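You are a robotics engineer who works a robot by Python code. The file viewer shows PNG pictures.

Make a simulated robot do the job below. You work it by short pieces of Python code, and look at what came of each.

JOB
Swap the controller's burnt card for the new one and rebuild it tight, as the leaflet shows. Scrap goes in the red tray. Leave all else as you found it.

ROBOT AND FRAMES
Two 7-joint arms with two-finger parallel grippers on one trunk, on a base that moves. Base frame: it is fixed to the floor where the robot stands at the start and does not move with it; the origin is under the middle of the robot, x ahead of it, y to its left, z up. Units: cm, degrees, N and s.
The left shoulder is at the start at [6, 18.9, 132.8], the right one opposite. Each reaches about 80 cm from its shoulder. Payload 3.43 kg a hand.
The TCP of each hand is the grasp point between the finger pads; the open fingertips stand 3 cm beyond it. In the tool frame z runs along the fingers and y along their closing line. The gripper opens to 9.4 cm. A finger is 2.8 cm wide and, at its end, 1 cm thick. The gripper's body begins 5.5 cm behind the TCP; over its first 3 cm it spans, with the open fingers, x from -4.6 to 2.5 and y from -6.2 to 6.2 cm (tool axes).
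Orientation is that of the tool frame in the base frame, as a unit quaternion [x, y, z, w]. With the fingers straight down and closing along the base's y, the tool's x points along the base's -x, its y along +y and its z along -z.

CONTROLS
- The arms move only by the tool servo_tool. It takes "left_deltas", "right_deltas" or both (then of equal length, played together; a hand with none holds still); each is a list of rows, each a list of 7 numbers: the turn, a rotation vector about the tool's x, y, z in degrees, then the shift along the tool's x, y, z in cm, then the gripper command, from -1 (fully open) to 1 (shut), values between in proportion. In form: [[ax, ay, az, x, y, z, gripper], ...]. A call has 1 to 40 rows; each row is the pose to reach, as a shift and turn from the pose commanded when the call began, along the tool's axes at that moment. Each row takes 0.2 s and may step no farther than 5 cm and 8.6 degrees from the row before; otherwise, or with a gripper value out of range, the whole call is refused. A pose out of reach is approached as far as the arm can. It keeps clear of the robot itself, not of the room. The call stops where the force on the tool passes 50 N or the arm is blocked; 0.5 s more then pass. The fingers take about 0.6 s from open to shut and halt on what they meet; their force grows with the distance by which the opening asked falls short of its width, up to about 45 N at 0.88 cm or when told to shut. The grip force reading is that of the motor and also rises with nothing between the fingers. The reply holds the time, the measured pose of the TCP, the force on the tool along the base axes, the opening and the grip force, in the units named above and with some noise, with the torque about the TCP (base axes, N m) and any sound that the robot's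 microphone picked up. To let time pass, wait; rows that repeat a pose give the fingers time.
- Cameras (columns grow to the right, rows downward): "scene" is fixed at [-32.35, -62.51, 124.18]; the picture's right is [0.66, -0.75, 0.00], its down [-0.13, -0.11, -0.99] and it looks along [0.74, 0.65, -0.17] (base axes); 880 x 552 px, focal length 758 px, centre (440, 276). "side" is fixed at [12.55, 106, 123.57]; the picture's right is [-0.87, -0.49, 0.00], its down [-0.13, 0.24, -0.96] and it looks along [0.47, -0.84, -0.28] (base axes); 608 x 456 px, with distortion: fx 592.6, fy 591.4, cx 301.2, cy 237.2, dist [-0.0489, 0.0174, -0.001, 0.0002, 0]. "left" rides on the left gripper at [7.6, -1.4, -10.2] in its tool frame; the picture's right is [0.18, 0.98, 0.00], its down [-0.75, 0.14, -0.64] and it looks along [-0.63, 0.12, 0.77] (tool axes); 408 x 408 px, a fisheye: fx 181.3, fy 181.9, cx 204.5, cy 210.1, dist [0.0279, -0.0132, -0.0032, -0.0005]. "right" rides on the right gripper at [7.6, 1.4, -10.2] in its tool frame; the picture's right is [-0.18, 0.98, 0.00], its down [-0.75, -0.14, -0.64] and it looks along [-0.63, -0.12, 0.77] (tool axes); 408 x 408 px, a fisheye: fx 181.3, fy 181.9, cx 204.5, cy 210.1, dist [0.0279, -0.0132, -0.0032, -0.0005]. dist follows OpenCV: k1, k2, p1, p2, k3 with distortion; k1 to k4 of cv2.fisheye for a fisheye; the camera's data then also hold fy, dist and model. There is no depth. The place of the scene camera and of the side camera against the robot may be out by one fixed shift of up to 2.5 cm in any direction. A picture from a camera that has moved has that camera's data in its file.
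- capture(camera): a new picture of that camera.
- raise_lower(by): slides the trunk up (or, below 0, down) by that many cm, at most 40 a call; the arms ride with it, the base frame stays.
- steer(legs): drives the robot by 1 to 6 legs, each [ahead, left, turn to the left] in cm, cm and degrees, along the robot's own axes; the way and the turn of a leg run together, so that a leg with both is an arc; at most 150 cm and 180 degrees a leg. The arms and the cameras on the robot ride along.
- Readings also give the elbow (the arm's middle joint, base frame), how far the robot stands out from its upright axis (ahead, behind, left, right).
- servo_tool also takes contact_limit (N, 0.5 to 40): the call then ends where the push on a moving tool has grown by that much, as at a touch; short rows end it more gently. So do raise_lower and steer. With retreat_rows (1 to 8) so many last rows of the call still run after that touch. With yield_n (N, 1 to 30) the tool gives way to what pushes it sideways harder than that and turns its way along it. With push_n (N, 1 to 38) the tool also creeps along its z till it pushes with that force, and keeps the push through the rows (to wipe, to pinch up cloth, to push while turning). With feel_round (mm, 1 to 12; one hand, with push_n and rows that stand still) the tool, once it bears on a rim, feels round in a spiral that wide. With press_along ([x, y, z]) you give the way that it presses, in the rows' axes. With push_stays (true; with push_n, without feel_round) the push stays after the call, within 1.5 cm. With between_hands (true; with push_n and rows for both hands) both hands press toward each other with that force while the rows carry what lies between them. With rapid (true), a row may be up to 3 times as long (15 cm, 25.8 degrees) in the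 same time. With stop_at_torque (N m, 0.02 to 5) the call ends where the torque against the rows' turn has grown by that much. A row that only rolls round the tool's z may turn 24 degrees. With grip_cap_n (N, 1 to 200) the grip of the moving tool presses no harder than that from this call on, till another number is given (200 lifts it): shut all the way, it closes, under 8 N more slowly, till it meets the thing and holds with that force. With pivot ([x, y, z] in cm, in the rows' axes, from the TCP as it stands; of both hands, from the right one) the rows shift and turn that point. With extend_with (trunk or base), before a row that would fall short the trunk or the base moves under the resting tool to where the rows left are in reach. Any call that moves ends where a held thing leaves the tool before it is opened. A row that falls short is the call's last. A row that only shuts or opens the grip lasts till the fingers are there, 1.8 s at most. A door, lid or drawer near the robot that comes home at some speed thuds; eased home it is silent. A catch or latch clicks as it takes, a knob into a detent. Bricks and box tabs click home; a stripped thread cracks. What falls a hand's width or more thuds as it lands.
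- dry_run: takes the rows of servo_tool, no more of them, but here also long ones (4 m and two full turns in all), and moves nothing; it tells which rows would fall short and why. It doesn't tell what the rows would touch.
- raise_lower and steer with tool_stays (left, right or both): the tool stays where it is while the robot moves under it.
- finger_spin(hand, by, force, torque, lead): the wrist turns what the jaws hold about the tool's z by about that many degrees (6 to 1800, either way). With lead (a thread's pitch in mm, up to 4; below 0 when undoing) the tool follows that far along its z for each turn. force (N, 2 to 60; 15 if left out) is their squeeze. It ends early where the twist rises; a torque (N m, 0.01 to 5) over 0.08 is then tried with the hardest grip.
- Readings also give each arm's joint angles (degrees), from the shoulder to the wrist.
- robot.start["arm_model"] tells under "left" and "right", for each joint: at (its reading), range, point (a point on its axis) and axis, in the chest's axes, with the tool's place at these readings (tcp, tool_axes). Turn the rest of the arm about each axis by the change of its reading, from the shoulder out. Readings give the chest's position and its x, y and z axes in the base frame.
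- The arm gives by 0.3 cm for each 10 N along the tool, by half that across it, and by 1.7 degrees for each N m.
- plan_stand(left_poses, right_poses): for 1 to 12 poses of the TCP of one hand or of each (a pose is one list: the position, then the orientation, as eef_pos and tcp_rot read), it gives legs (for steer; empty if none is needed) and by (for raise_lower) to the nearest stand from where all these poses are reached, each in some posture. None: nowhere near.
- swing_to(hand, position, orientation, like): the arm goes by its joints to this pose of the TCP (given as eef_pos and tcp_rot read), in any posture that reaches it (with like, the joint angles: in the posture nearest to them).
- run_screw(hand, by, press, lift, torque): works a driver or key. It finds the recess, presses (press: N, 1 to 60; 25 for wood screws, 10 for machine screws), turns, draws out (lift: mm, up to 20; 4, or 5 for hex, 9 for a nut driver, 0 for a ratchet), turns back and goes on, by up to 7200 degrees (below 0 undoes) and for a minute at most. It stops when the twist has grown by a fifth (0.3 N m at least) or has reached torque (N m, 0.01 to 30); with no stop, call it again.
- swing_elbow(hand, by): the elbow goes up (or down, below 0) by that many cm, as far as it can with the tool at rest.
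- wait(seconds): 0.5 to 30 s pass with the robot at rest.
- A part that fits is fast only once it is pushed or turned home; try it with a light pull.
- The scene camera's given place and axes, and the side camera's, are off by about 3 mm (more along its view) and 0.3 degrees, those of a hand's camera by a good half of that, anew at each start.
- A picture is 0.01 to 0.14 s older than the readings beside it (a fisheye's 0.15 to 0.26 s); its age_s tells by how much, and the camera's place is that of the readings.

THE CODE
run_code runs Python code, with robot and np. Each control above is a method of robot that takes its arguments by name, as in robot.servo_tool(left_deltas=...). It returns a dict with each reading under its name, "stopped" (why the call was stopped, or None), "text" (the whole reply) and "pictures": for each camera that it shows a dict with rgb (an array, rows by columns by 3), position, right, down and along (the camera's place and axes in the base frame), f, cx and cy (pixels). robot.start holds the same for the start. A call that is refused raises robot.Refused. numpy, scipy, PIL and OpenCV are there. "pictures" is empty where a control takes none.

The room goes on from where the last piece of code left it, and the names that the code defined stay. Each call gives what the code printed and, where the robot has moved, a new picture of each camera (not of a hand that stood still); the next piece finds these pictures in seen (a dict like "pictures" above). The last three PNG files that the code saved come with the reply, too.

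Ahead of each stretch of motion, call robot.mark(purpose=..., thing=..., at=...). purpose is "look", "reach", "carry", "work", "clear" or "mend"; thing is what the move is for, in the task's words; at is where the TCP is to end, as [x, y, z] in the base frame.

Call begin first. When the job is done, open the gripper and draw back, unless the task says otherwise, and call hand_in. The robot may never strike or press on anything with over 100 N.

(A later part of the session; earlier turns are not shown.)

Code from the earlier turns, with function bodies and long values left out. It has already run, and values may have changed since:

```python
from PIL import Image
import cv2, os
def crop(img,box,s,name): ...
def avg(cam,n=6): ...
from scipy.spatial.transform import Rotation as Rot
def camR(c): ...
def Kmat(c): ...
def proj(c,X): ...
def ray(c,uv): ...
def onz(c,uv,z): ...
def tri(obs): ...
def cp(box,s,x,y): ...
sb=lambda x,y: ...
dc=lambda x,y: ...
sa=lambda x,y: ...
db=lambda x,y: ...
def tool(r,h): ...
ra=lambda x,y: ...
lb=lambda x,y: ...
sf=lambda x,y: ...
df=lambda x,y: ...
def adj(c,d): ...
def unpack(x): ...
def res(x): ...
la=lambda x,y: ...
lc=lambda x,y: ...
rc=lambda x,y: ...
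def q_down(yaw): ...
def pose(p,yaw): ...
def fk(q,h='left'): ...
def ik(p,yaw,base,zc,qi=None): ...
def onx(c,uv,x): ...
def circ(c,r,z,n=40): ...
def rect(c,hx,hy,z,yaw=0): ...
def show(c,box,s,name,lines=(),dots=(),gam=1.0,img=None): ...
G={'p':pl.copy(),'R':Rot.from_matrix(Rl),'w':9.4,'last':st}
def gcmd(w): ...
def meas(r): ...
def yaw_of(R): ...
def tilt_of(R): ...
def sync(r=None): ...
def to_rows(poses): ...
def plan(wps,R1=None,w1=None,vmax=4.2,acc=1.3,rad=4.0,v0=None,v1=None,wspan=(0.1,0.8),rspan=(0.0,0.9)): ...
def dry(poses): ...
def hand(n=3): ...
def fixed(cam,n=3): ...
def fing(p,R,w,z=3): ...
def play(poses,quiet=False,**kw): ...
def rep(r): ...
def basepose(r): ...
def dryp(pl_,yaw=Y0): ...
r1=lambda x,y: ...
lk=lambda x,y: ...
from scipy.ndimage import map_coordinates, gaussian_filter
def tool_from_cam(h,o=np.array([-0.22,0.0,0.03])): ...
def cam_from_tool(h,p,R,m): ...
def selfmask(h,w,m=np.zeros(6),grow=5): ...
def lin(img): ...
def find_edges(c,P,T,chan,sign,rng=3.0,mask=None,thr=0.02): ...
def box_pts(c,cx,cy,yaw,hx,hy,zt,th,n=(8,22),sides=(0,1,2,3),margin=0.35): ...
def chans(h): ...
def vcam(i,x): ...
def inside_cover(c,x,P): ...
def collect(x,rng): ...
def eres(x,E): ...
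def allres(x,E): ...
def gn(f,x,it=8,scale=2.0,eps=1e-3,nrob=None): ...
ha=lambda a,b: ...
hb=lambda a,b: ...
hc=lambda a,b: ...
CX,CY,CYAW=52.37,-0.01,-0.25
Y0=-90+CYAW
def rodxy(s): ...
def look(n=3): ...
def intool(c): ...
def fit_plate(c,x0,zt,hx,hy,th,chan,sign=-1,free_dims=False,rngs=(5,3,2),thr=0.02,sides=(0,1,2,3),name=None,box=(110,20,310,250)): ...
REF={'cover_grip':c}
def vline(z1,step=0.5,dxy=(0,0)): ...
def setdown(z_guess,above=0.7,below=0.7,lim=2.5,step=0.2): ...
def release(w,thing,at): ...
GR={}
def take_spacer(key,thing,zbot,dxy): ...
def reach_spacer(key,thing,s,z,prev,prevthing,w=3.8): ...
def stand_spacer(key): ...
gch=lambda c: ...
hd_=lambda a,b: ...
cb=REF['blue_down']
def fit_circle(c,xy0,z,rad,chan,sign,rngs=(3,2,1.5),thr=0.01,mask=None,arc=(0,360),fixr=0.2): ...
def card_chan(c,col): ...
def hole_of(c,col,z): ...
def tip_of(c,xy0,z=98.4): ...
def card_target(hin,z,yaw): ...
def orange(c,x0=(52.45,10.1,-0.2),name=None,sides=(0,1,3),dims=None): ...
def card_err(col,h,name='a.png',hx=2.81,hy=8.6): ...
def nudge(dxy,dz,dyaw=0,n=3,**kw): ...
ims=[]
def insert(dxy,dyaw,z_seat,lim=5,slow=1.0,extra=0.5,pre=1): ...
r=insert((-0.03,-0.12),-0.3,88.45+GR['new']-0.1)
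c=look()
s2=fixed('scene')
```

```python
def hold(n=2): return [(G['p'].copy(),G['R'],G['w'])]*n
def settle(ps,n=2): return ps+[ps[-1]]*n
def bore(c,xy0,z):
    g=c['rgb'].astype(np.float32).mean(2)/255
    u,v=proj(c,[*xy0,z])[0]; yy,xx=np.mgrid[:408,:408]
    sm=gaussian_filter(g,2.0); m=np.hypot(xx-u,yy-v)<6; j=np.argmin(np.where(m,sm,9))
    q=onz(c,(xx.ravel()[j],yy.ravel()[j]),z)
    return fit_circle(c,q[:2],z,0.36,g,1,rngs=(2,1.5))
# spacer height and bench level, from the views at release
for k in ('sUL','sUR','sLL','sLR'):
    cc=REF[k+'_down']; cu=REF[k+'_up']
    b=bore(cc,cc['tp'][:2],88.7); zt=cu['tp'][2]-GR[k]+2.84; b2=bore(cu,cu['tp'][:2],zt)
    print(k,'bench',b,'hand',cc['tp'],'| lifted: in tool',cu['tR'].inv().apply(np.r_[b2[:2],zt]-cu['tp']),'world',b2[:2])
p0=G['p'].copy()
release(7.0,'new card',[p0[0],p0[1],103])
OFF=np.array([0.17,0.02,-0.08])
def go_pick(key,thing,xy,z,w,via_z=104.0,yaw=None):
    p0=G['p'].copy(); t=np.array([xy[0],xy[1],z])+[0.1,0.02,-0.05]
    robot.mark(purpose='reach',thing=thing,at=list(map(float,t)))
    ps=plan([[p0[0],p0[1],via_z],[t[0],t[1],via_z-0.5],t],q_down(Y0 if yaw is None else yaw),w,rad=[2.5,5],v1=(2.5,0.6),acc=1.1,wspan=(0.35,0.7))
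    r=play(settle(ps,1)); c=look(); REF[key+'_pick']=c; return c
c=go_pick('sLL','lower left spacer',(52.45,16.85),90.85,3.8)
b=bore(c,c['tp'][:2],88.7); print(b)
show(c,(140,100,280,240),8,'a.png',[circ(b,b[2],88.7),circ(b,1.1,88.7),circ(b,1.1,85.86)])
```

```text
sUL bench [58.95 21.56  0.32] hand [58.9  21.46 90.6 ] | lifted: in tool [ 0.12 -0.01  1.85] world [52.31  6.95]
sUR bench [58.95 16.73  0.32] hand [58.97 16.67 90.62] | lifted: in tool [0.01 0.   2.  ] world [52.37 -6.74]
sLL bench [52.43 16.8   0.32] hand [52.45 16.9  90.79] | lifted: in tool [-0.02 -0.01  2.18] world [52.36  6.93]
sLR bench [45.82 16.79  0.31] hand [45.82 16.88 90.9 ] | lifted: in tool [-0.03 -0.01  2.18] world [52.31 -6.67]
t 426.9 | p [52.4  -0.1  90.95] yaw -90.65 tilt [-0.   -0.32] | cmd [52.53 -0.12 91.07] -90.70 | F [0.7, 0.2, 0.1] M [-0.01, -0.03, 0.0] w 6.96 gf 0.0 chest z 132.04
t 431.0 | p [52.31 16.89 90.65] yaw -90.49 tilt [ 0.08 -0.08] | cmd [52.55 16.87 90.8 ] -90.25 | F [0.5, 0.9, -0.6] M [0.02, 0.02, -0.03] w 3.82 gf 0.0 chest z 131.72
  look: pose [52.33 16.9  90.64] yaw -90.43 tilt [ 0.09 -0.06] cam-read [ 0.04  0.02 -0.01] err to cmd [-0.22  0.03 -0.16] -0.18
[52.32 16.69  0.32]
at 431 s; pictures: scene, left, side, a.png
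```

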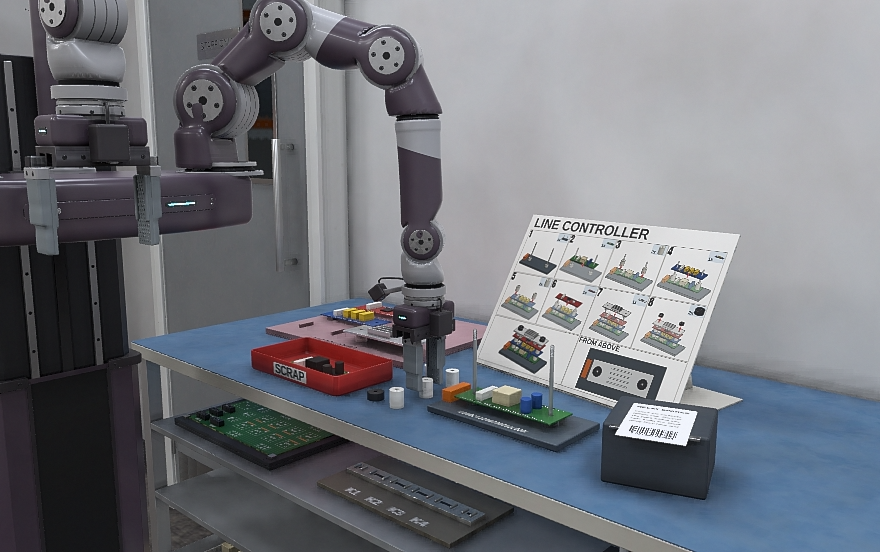

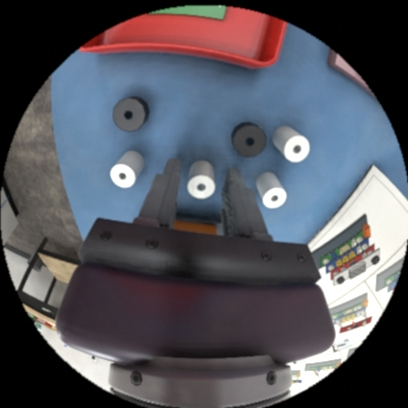

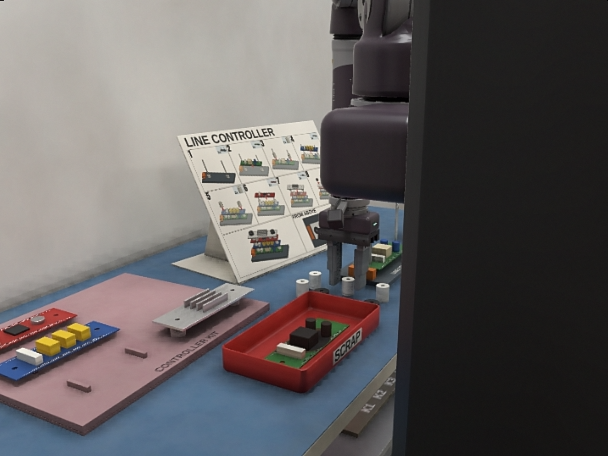

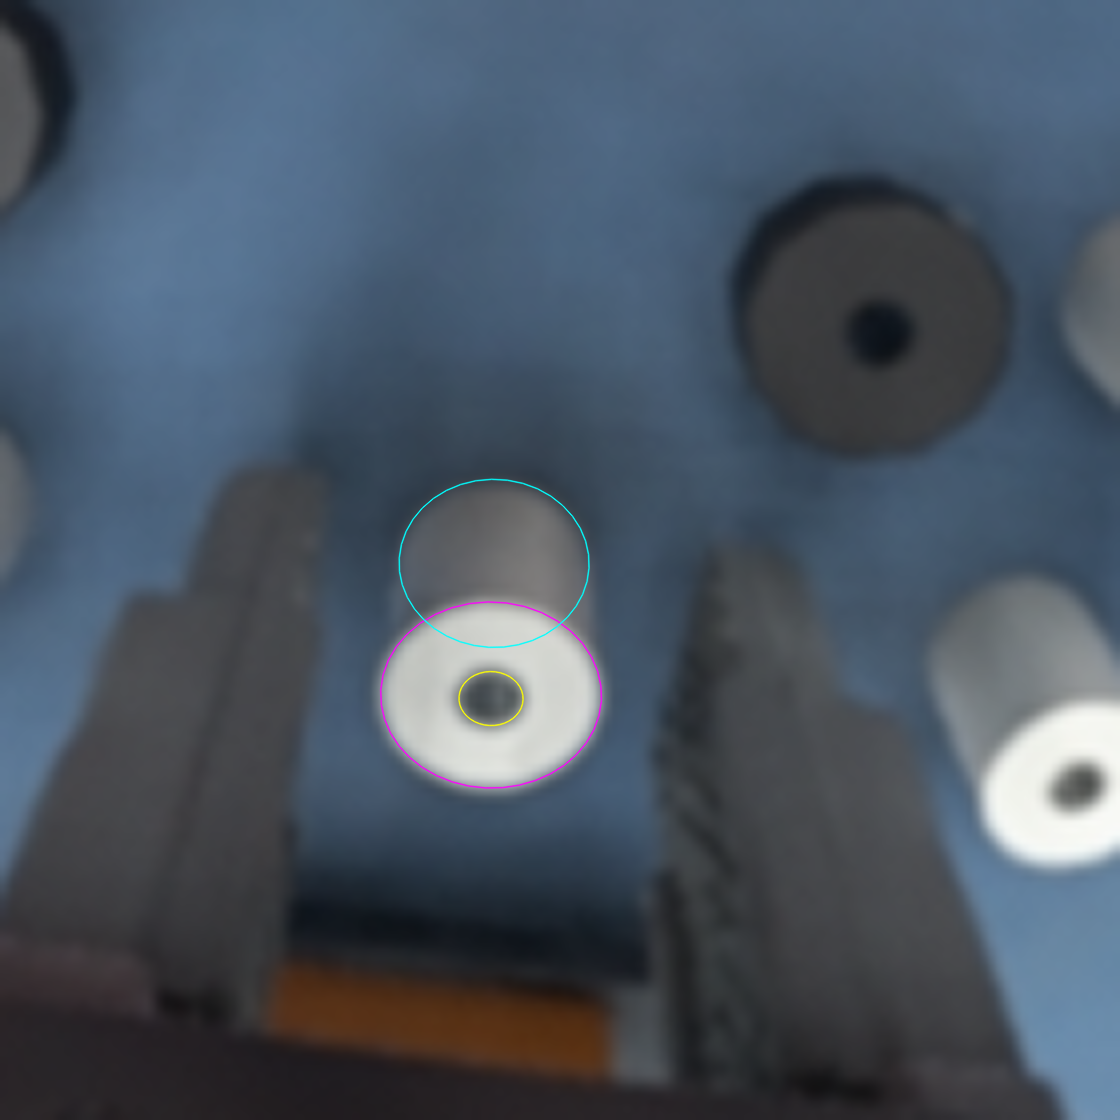

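```python
RODS={1:np.array([52.37,6.75]),-1:np.array([52.32,-6.85])}
HIN={}
def lateral(cam,xy,z0,z1,rad,chan='gray'):
    """offset of an upright cylinder's silhouette from xy, along the picture's right (cm), and its radius"""
    g=cam['rgb'].astype(np.float32)/255
    d=np.r_[xy,0]-np.r_[cam['position'][:2],0]; d/=np.linalg.norm(d); rt=np.array([d[1],-d[0],0])
    s=np.arange(-rad-0.7,rad+0.7,0.01); zs=np.linspace(z0,z1,9)
    pr=np.zeros((len(s),3))
    for z in zs:
        uv=proj(cam,np.r_[xy,z]+s[:,None]*rt)
        for k in range(3): pr[:,k]+=map_coordinates(g[...,k],[uv[:,1],uv[:,0]],order=1)/len(zs)
    gr=np.linalg.norm(np.gradient(gaussian_filter(pr,(5,0)),axis=0),axis=1); ed=[]
    for sg in (-1,1):
        m=np.abs(s-sg*rad)<min(0.35,rad*0.9); j=np.argmax(gr*m); w=np.clip(gr-0.6*gr[j],0,None)*(np.abs(s-s[j])<0.2); ed.append((w*s).sum()/w.sum())
    return (ed[0]+ed[1])/2,(ed[1]-ed[0])/2,rt[:2]
def grab_round(key,thing,s,dxyz,ztop,zbot,wr,cap=12,gap=0.5,dark=True):
    robot.mark(purpose='carry',thing=thing,at=[*map(float,RODS[s]),95.0])
    r=play([(G['p']+dxyz,G['R'],0.0)],grip_cap_n=cap); assert wr[0]<r['left_grip_width']<wr[1]
    c=look(); REF[key+'_regrip']=c; h=c['tp'][2]-zbot; GR[key]=h
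    b=bore(c,c['tp'][:2],ztop); HIN[key]=c['tR'].inv().apply(np.r_[b[:2],ztop]-c['tp']); print('  in tool',HIN[key],'h %.2f'%h)
    off=c['tp']-G['p']; off[:2]=[-0.2,0.0]
    R=q_down(Y0); v=R.apply(HIN[key]); t=np.array([RODS[s][0]-v[0],RODS[s][1]-v[1],98.45+gap+h])-off; p0=G['p'].copy(); zv=t[2]+1.7
    ps=plan([[p0[0],p0[1],zv],[t[0],t[1],zv],t],R,0.0,rad=[4.5,1.4],vmax=3.8,acc=1.0,v0=(0.8,0.6),v1=(1.7,0.4))
    return play(settle(ps,2))
def round_err(key,s,height,rad,side=True):
    c=look(); REF[key+'_hover']=c; zb=c['tp'][2]-GR[key]; zt=zb+height
    b=bore(c,c['tp'][:2],zt); hin=c['tR'].inv().apply(np.r_[b[:2],zt]-c['tp'])
    ax=c['tp']+c['tR'].apply([hin[0],hin[1],GR[key]])
    e=RODS[s]-ax[:2]; print('  in tool',hin,'bottom at',ax,'need (readings)',e)
    s2=fixed('scene'); 
    o1=lateral(s2,ax[:2],zb+0.35,zb+0.9,rad); o2=lateral(s2,RODS[s],95.3 if zb<0 else 97.1,98.0,0.28)
    print('  scene: part',np.round(o1[:2],2),'rod',np.round(o2[:2],2),'need along',o1[2],'%.2f'%(e@o1[2]+o2[0]-o1[0]),'by readings %.2f'%(e@o1[2]))
    u,v=proj(s2,[*RODS[s],98.5])[0].astype(int)
    show(s2,(u-35,v-40,u+35,v+30),13,'b.png',[circ(ax[:2],rad,zb)])
    show(c,(140,60,280,240),6,'a.png',[circ(b,b[2],zt),np.linspace([*RODS[s],88.5],[*RODS[s],98.4],8)])
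    return e,c
r=grab_round('sLL','lower left spacer',1,[0,-0.12,0.2],88.7,85.86,(2.0,2.4))
e,c=round_err('sLL',1,2.84,1.1); print(orange(c,sides=(0,1,2,3),dims=(2.52,0.85)))
```

```text
t 431.6 | p [52.38 16.72 90.85] yaw -90.49 tilt [0. 0.] | cmd [52.55 16.75 91.  ] -90.25 | F [-0.2, -0.9, 0.7] M [0.0, -0.03, -0.01] w 2.91 gf 0.8 chest z 131.72
Traceback (most recent call last):
  File "code55", line 38, in <module>
    r=grab_round('sLL','lower left spacer',1,[0,-0.12,0.2],88.7,85.86,(2.0,2.4))
  File "code55", line 19, in grab_round
    r=play([(G['p']+dxyz,G['R'],0.0)],grip_cap_n=cap); assert wr[0]<r['left_grip_width']<wr[1]
                                                              ^^^^^^^^^^^^^^^^^^^^^^^^^^^^^^^^
AssertionError
at 432 s; pictures: scene, left, side
```

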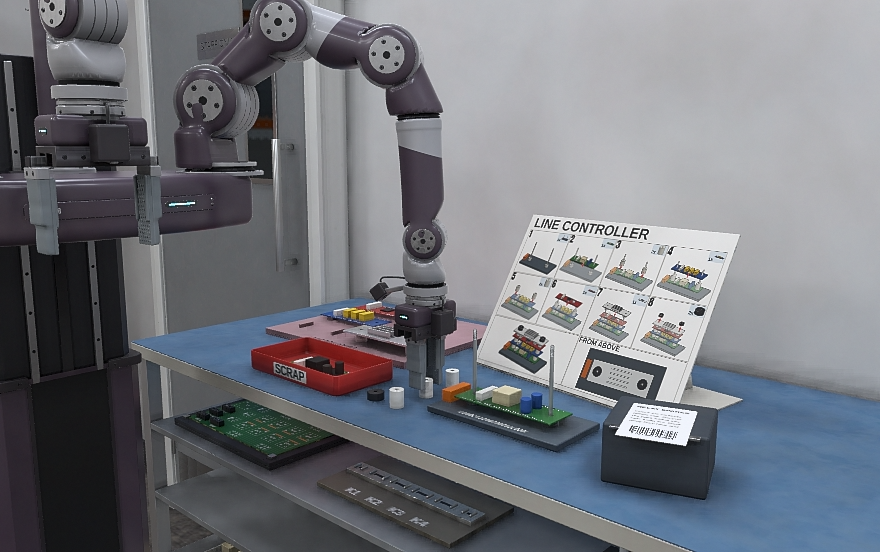

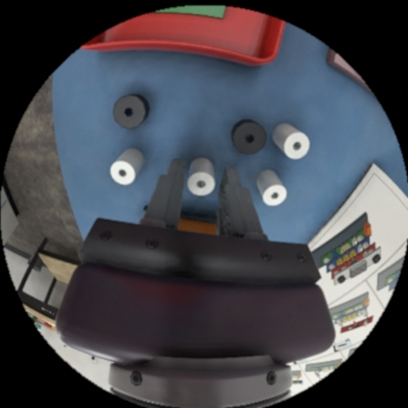

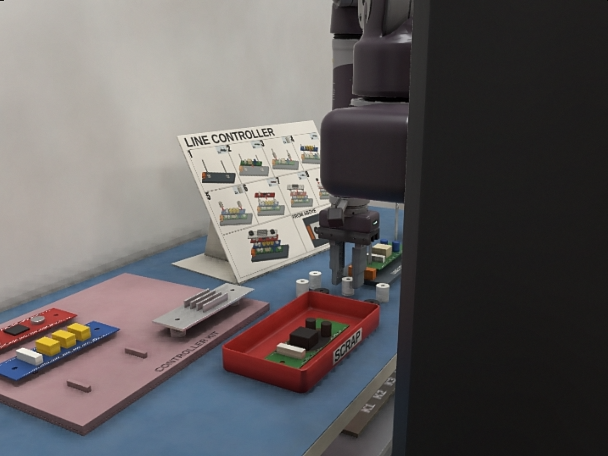

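```python
def grip(dxyz,cap):
    r=play([(G['p']+dxyz,G['R'],0.0)],grip_cap_n=cap)
    for i in range(2):
        if r['left_finger_force']>0.6*cap: break
        r=play([(G['p'].copy(),G['R'],0.0)]*3,grip_cap_n=cap)
    return r
def grab_round(key,thing,s,dxyz,ztop,zbot,wr,cap=12,gap=0.5,yaw=None):
    robot.mark(purpose='carry',thing=thing,at=[*map(float,RODS[s]),95.0])
    r=grip(np.array(dxyz,float),cap); assert wr[0]<r['left_grip_width']<wr[1]
    c=look(); REF[key+'_regrip']=c; h=c['tp'][2]-zbot; GR[key]=h
    b=bore(c,c['tp'][:2],ztop); HIN[key]=c['tR'].inv().apply(np.r_[b[:2],ztop]-c['tp']); print('  in tool',HIN[key],'h %.2f'%h)
    off=c['tp']-G['p']; off[:2]=[-0.2,0.0]
    R=q_down(Y0 if yaw is None else yaw); v=R.apply(HIN[key]); t=np.array([RODS[s][0]-v[0],RODS[s][1]-v[1],98.45+gap+h])-off; p0=G['p'].copy(); zv=t[2]+1.7
    ps=plan([[p0[0],p0[1],zv],[t[0],t[1],zv],t],R,0.0,rad=[4.5,1.4],vmax=3.8,acc=1.0,v0=(0.8,0.6),v1=(1.7,0.4),rspan=(0.2,0.8))
    return play(settle(ps,2))
r=grab_round('sLL','lower left spacer',1,[0,0,0],88.7,85.86,(2.0,2.4))
e,c=round_err('sLL',1,2.84,1.1); print(orange(c,sides=(0,1,2,3),dims=(2.52,0.85)))
```

```text
t 432.5 | p [52.38 16.72 90.85] yaw -90.32 tilt [ 0.16 -0.16] | cmd [52.55 16.75 91.  ] -90.25 | F [-0.1, 1.0, 0.3] M [0.02, 0.01, 0.01] w 2.12 gf 12.6 chest z 131.72
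  look: pose [52.47 16.67 90.79] yaw -90.29 tilt [ 0.17 -0.11] cam-read [ 0.18 -0.1  -0.13] err to cmd [-0.08 -0.08 -0.21] -0.04
  in tool [-0.05 -0.    2.09] h 4.93
t 436.0 | p [ 52.43   6.73 103.87] yaw -90.32 tilt [ 0.16 -0.  ] | cmd [ 52.57   6.8  104.09] -90.25 | F [0.3, 0.0, 0.2] M [0.02, 0.0, 0.02] w 2.11 gf 12.8 chest z 131.72
  look: pose [ 52.37   6.81 103.83] yaw -90.36 tilt [ 0.14 -0.01] cam-read [-0.11  0.17 -0.08] err to cmd [-0.2   0.01 -0.26] -0.11
  in tool [-0.05 -0.    2.09] bottom at [52.38  6.76 98.91] need (readings) [-0.01 -0.01]
  scene: part [0.03 1.09] rod [-0.05  0.28] need along [ 0.62 -0.78] -0.08 by readings -0.00
[52.42 10.36  2.52  0.89]
at 436 s; pictures: scene, left, side, b.png, a.png
```

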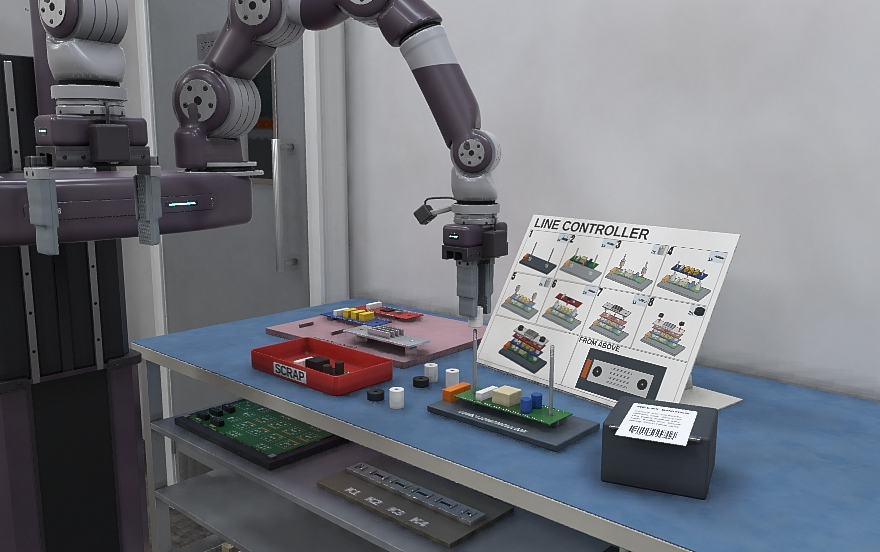

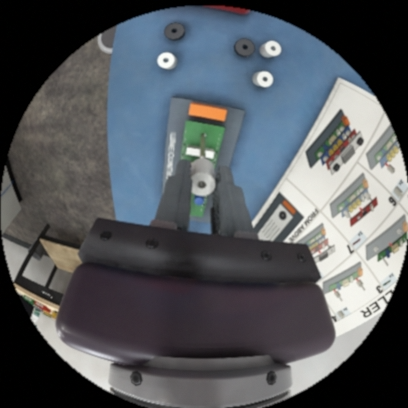

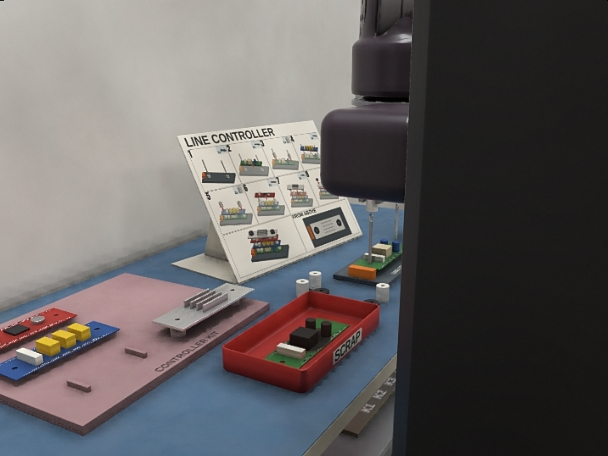

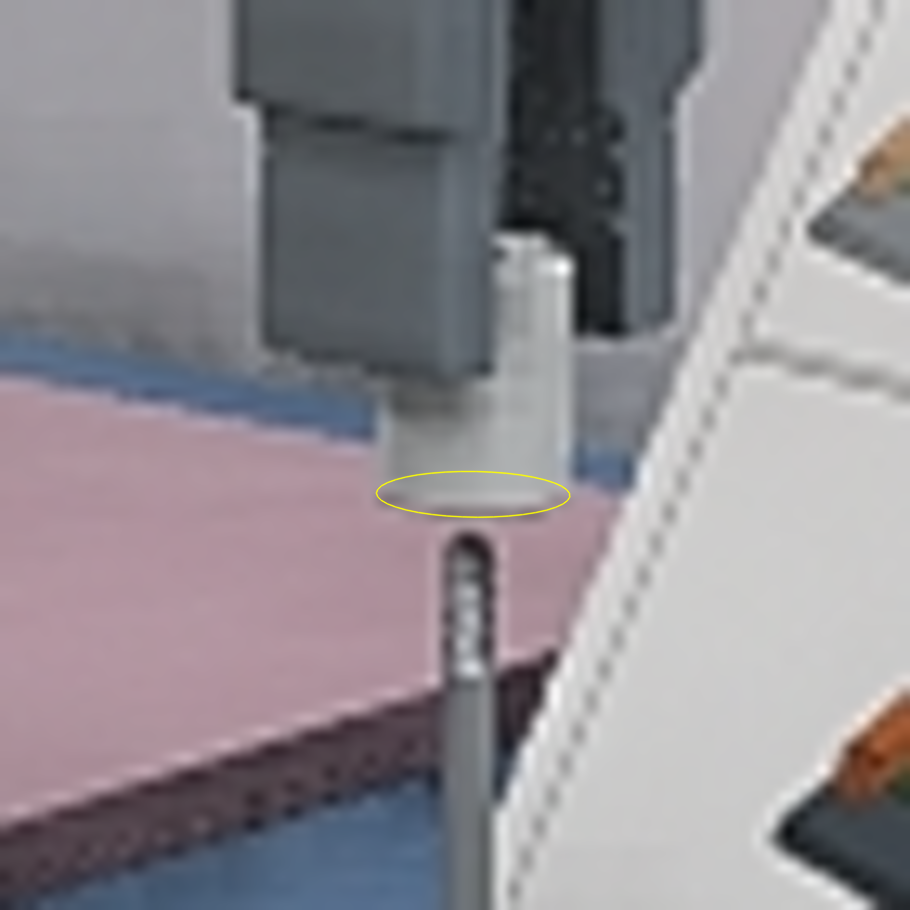

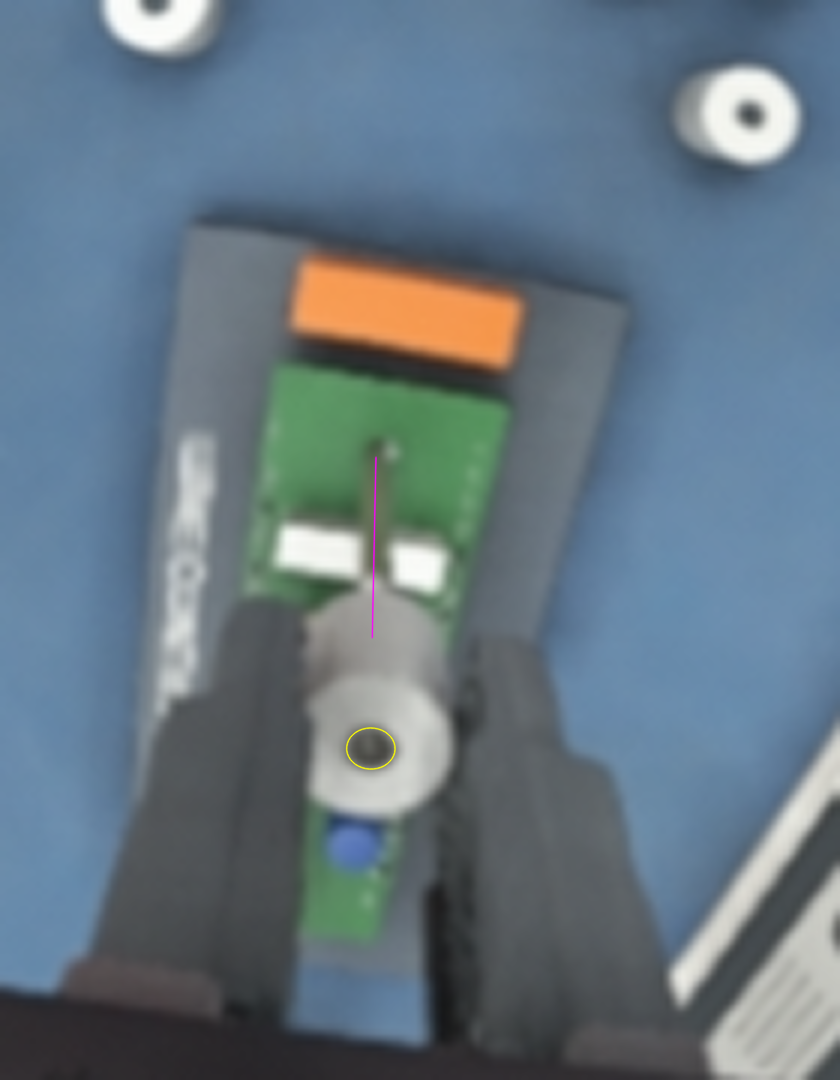

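```python
def seat(key,dxy,zseat,dyaw=0,lim=4):
    zoff=REF[key+'_hover']['tp'][2]-G['p'][2]
    r=insert(dxy,dyaw,zseat+GR[key]-zoff,lim=lim,slow=1.2,extra=0.4)
    c=look(); REF[key+'_seat']=c; zb=c['tp'][2]-GR[key]; print('  bottom/top now %.2f (seat %.2f)'%(zb,zseat)); return r,zb
r,zb=seat('sLL',(0.0,0.09),88.45)
s2=fixed('scene'); show(s2,(420,300,600,440),7,'a.png')
```

```text
t 442.9 | p [52.37  6.85 93.41] yaw -90.32 tilt [ 0.08 -0.08] | cmd [52.57  6.89 93.41] -90.25 | F [0.1, 0.0, 0.6] M [-0.04, -0.01, 0.01] w 2.11 gf 12.4 chest z 131.72
    ["stopped in row 32 (left hand): the force on the tool changed by as much as was asked; the commanded pose now lies on the row's line, as far along as the tool got"]
  look: pose [52.39  6.85 93.42] yaw -90.29 tilt [ 0.12 -0.07] cam-read [0.03 0.   0.02] err to cmd [-0.19 -0.04  0.01] -0.04
  bottom/top now 88.49 (seat 88.45)
at 443 s; pictures: scene, left, side, a.png
```

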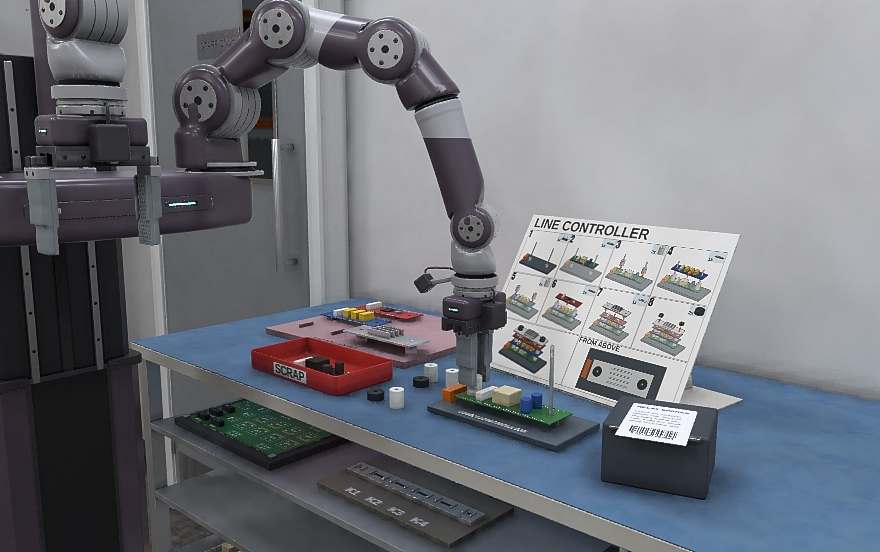

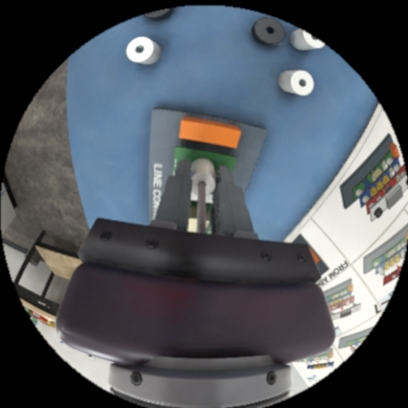

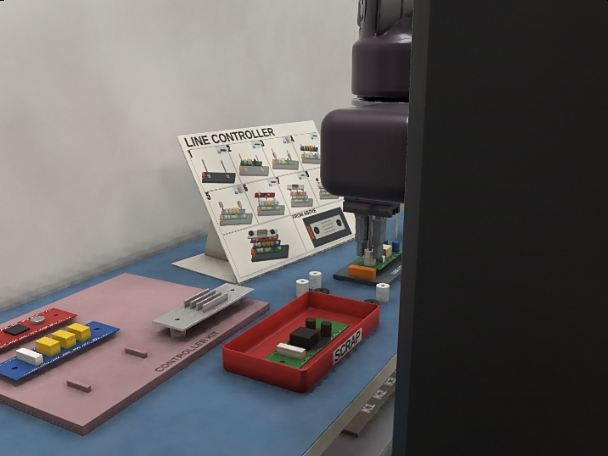

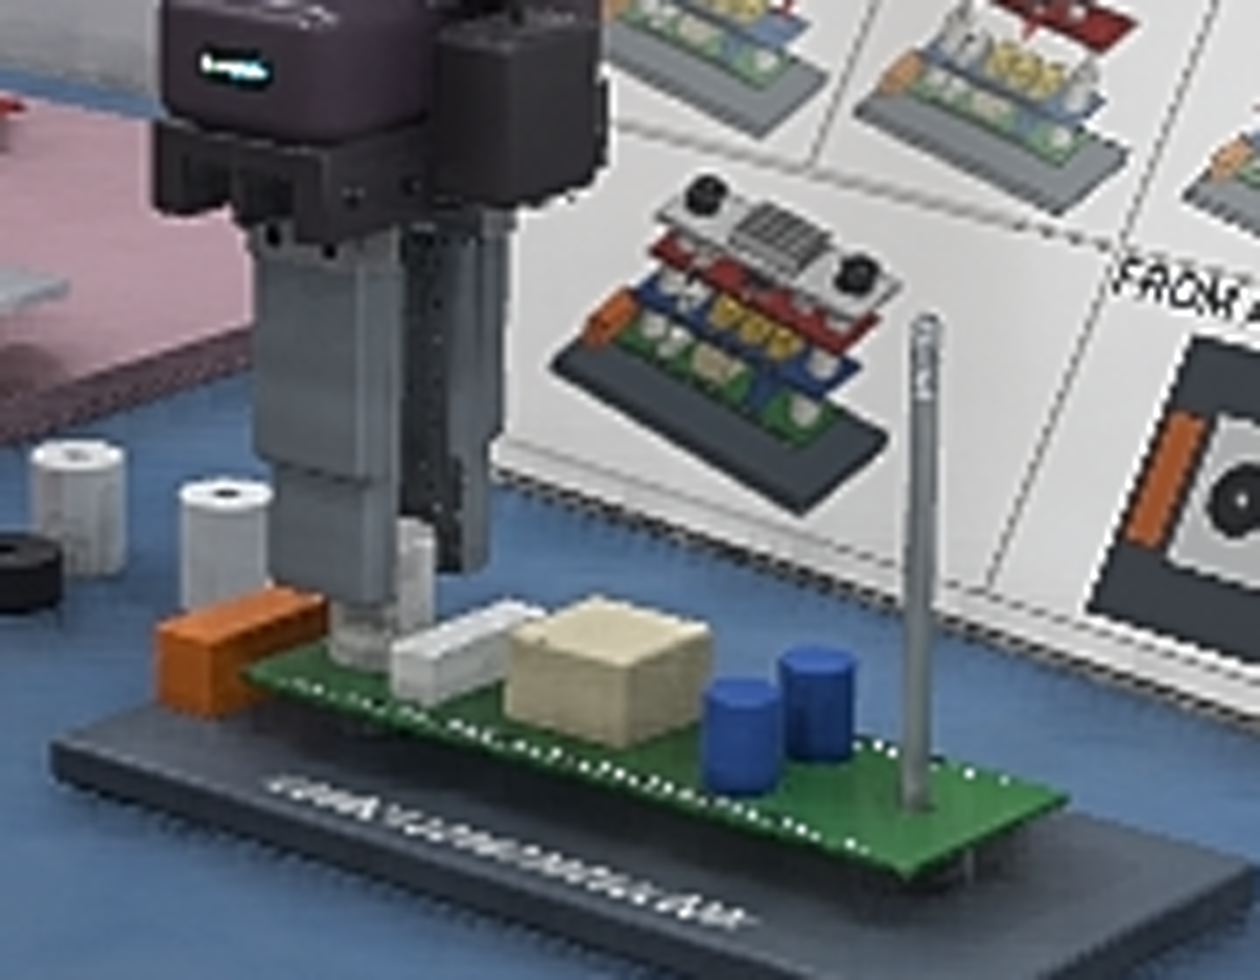

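```python
p0=G['p'].copy(); release(3.8,'lower left spacer',[p0[0],p0[1],103])
c=go_pick('sLR','lower right spacer',(45.85,16.78),90.9,3.8)
b=bore(c,c['tp'][:2],88.7); d=np.r_[b[:2]-c['tp'][:2],90.85-c['tp'][2]]; print(b,d); assert np.abs(d).max()<0.5
d=np.where(np.abs(d)>0.08,d*0.8,0)
r=grab_round('sLR','lower right spacer',-1,d,88.7,85.86,(2.0,2.4))
e,c=round_err('sLR',-1,2.84,1.1)
```

```text
t 443.6 | p [52.42  6.98 93.31] yaw -90.32 tilt [0. 0.] | cmd [52.57  6.89 93.41] -90.25 | F [-0.9, 0.4, 0.6] M [0.0, 0.0, -0.04] w 3.8 gf 0.2 chest z 131.72
t 446.9 | p [45.78 16.88 90.77] yaw -90.32 tilt [0. 0.] | cmd [45.95 16.8  90.85] -90.25 | F [0.4, 0.1, 0.4] M [-0.01, -0.02, -0.02] w 3.8 gf 0.0 chest z 131.58
  look: pose [45.8  16.84 90.78] yaw -90.31 tilt [ 0.02 -0.  ] cam-read [ 0.04 -0.08  0.02] err to cmd [-0.15  0.04 -0.07] -0.06
[45.86 16.74  0.32] [ 0.06 -0.1   0.07]
t 448.5 | p [45.68 16.67 90.91] yaw -90.32 tilt [0.08 0.08] | cmd [45.95 16.72 90.85] -90.25 | F [0.9, 0.8, 0.2] M [0.02, 0.0, -0.05] w 2.14 gf 11.3 chest z 131.58
  look: pose [45.7  16.68 90.9 ] yaw -90.31 tilt [0.04 0.09] cam-read [ 0.04  0.02 -0.02] err to cmd [-0.25 -0.04  0.05] -0.06
  in tool [-0.01  0.    2.2 ] h 5.04
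t 452.8 | p [ 52.21  -6.93 104.1 ] yaw -90.32 tilt [ 0.32 -0.16] | cmd [ 52.52  -6.84 103.94] -90.25 | F [0.7, -0.5, -0.1] M [-0.03, 0.0, 0.03] w 2.13 gf 11.6 chest z 131.69
  look: pose [ 52.23  -6.91 104.02] yaw -90.37 tilt [ 0.33 -0.1 ] cam-read [ 0.04  0.04 -0.17] err to cmd [-0.29 -0.07  0.08] -0.12
  in tool [-0.02  0.01  2.2 ] bottom at [52.27 -6.93 98.98] need (readings) [0.05 0.08]
  scene: part [-0.08  1.2 ] rod [-0.1   0.28] need along [ 0.54 -0.84] -0.07 by readings -0.04
at 453 s; pictures: scene, left, side, b.png, a.png
```

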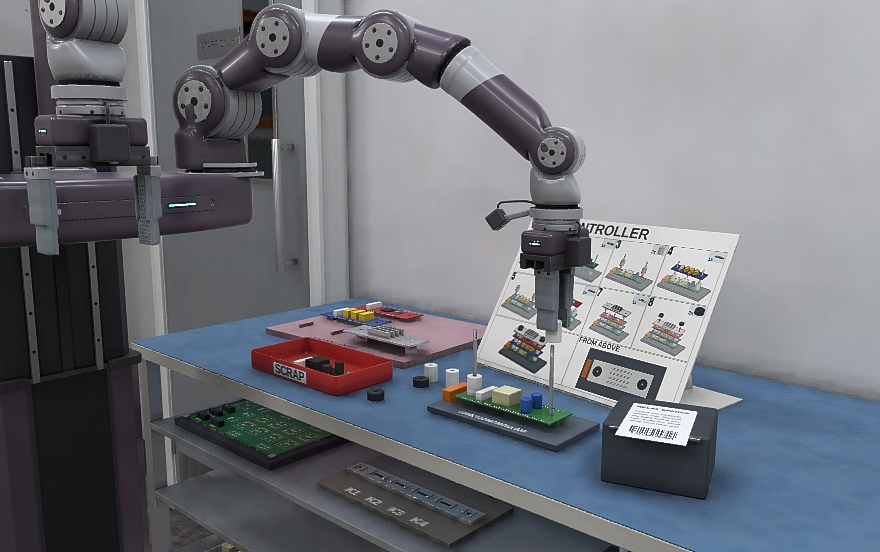

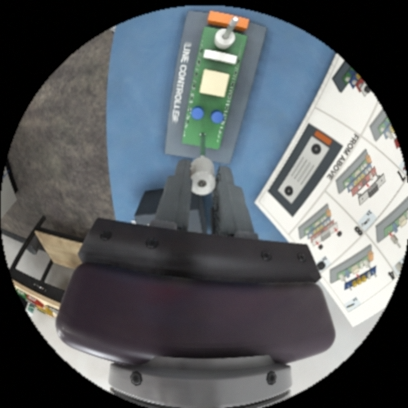

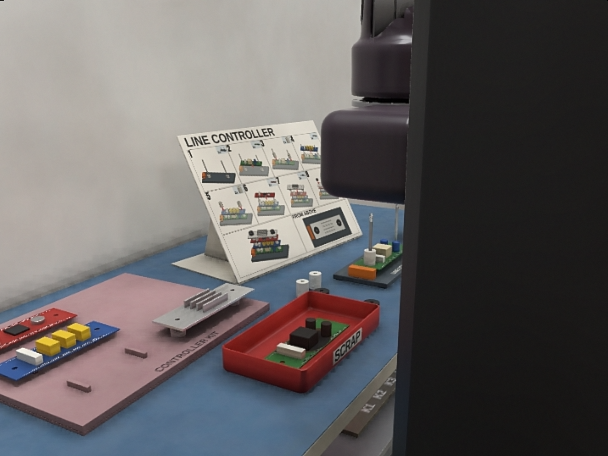

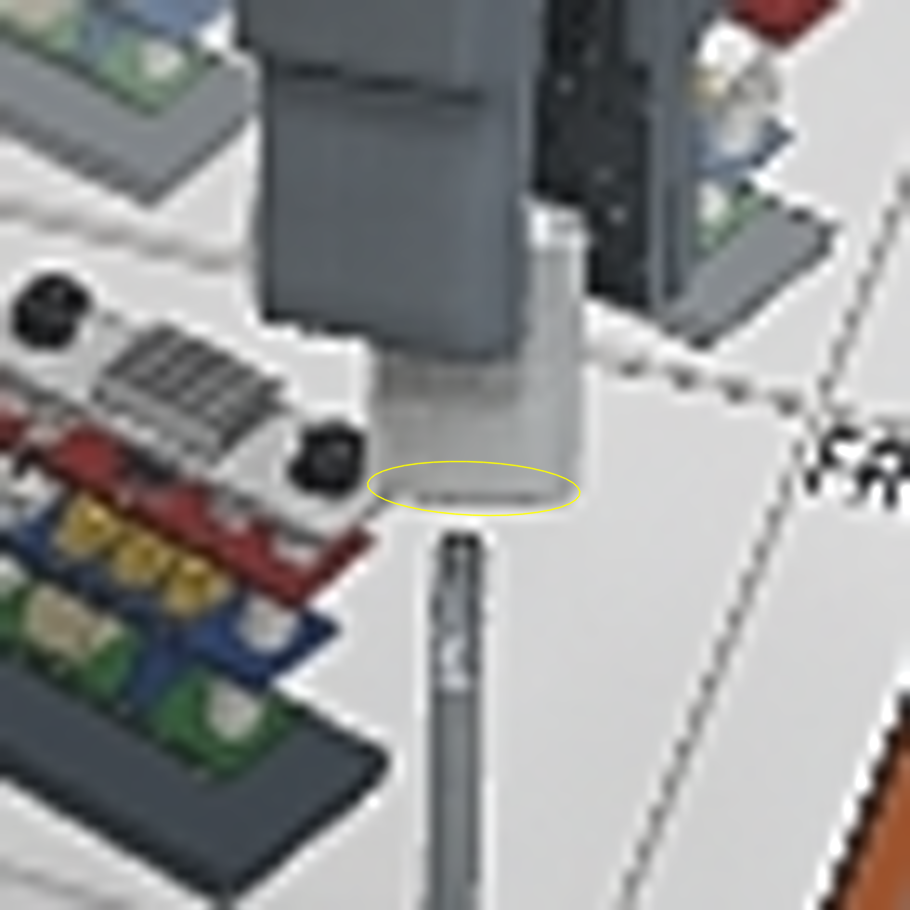

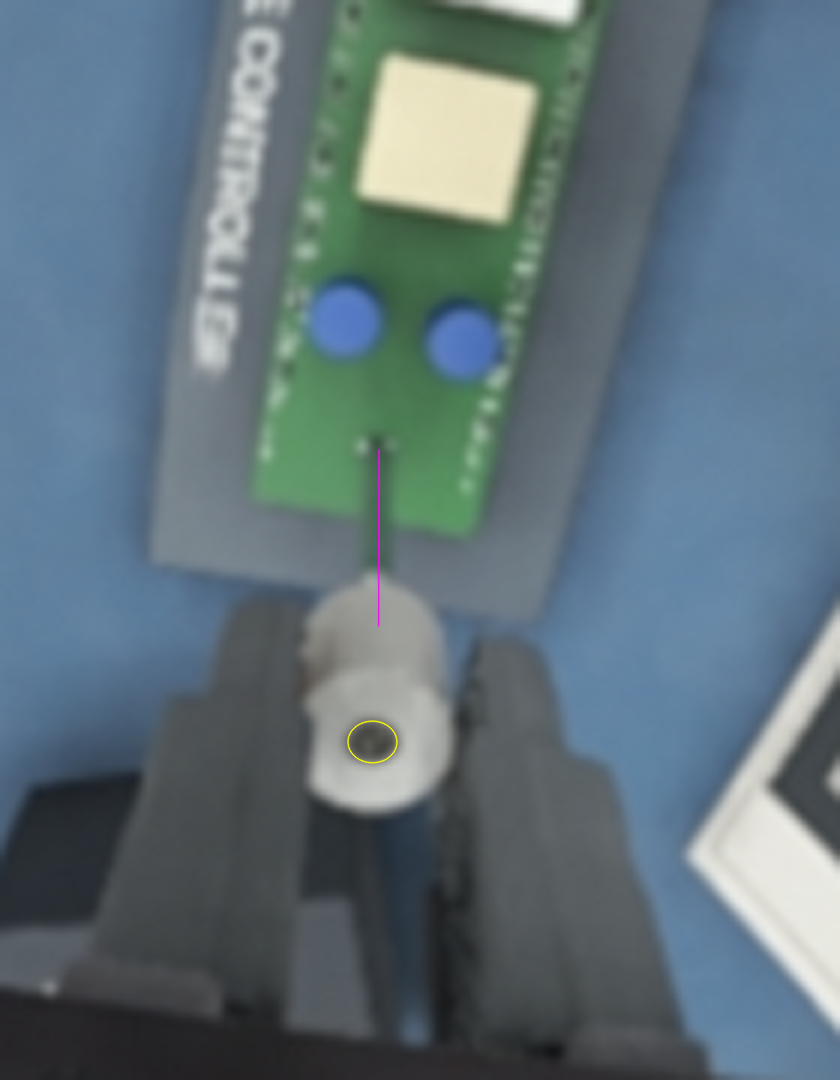

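```python
RODS={1:np.array([52.37,6.84]),-1:np.array([52.31,-6.76])}
r,zb=seat('sLR',(0.04,0.15),88.45)
assert r['stopped'] and abs(zb-88.45)<0.3
p0=G['p'].copy(); release(3.8,'lower right spacer',[p0[0],p0[1],103])
def go_card(key,thing,xy,z,yaw,w=7.1):
    p0=G['p'].copy(); t=np.array([xy[0],xy[1],z])+[0.08,0.05,0.0]
    robot.mark(purpose='reach',thing=thing,at=list(map(float,t)))
    ps=plan([[p0[0],p0[1],104],[59,21,103.5],[t[0],t[1],97.5],t],q_down(yaw),w,rad=[2.5,9,4],v1=(2.5,0.6),acc=1.1,wspan=(0.3,0.7))
    rr=dry(ps); assert 'every row' in rr['text']
    r=play(settle(ps,1)); c=look(); REF[key+'_pick']=c; return c
cb=REF['new_open']; xb=fit_plate(cb,[76.1,59.2,-0.2],88.15,2.81,8.6,0.16,card_chan(cb,'blue'),thr=0.01)
c=go_card('blue','blue card',xb[:2],90.68,-90.35)
xb=fit_plate(c,xb[:3],88.15,2.81,8.6,0.16,card_chan(c,'blue'),thr=0.01,name='a.png')
s2=fixed('scene'); show(s2,(420,300,600,440),7,'b.png')
```

```text
t 457.8 | p [52.37 -6.78 97.08] yaw -90.32 tilt [ 0.24 -0.24] | cmd [52.56 -6.69 97.08] -90.25 | F [-1.2, -0.1, -0.1] M [-0.04, -0.01, 0.01] w 2.13 gf 11.1 chest z 131.69
    ["stopped in row 22 (left hand): the force on the tool changed by as much as was asked; the commanded pose now lies on the row's line, as far along as the tool got"]
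  look: pose [52.31 -6.74 97.1 ] yaw -90.37 tilt [ 0.25 -0.17] cam-read [-0.12  0.07  0.05] err to cmd [-0.25 -0.05  0.02] -0.12
  bottom/top now 92.06 (seat 88.45)
Traceback (most recent call last):
  File "code59", line 4, in <module>
    assert r['stopped'] and abs(zb-88.45)<0.3
           ^^^^^^^^^^^^^^^^^^^^^^^^^^^^^^^^^^
AssertionError
at 458 s; pictures: scene, left, side
```

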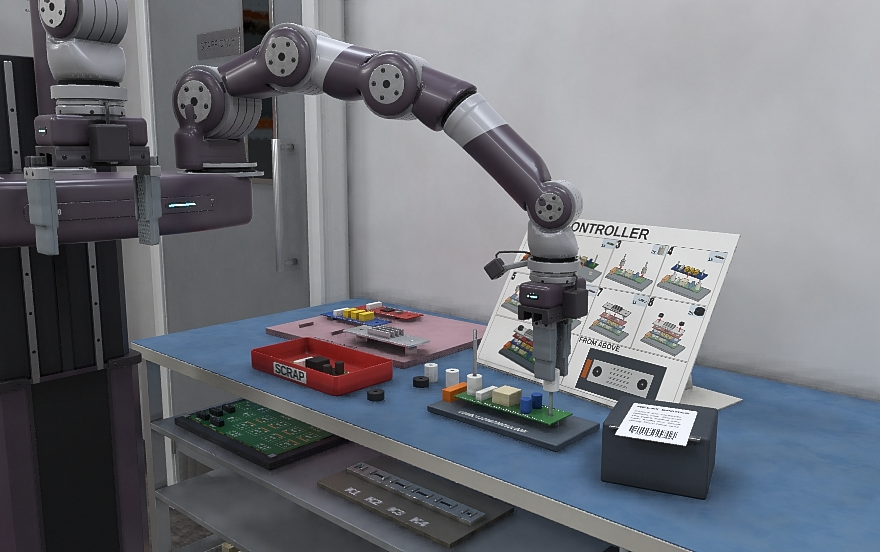

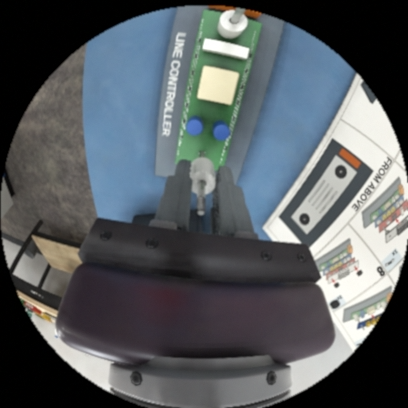

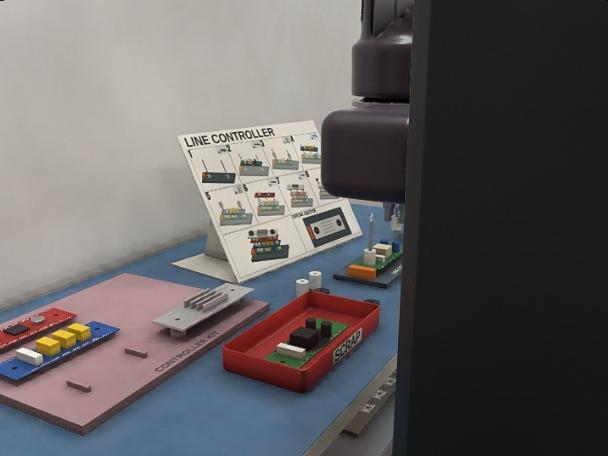

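```python
c=REF['sLR_seat']; zt=c['tp'][2]-GR['sLR']+2.84; ax=c['tp']+c['tR'].apply(HIN['sLR'])
show(c,(160,130,250,230),10,'a.png',[circ(ax[:2],1.1,zt),circ(ax[:2],0.35,zt),np.linspace([*RODS[-1],88.5],[*RODS[-1],98.4],8)])
r=insert((-0.03,-0.03),0,88.45+GR['sLR'],lim=6,slow=0,extra=0.5,pre=0)
c=look(); zb=c['tp'][2]-GR['sLR']; print(zb)
s2=fixed('scene'); show(s2,(420,300,600,440),7,'b.png')
```

```text
t 460.9 | p [52.32 -6.79 93.35] yaw -90.32 tilt [ 0.32 -0.16] | cmd [52.53 -6.72 93.35] -90.25 | F [1.2, -0.1, 1.0] M [0.0, 0.01, 0.01] w 2.13 gf 11.5 chest z 131.68
    ["stopped in row 12 (left hand): the force on the tool changed by as much as was asked; the commanded pose now lies on the row's line, as far along as the tool got"]
  look: pose [52.31 -6.78 93.4 ] yaw -90.38 tilt [ 0.33 -0.09] cam-read [-0.02  0.02  0.1 ] err to cmd [-0.21 -0.06  0.05] -0.13
88.36033993846037
at 461 s; pictures: scene, left, side, a.png, b.png
```

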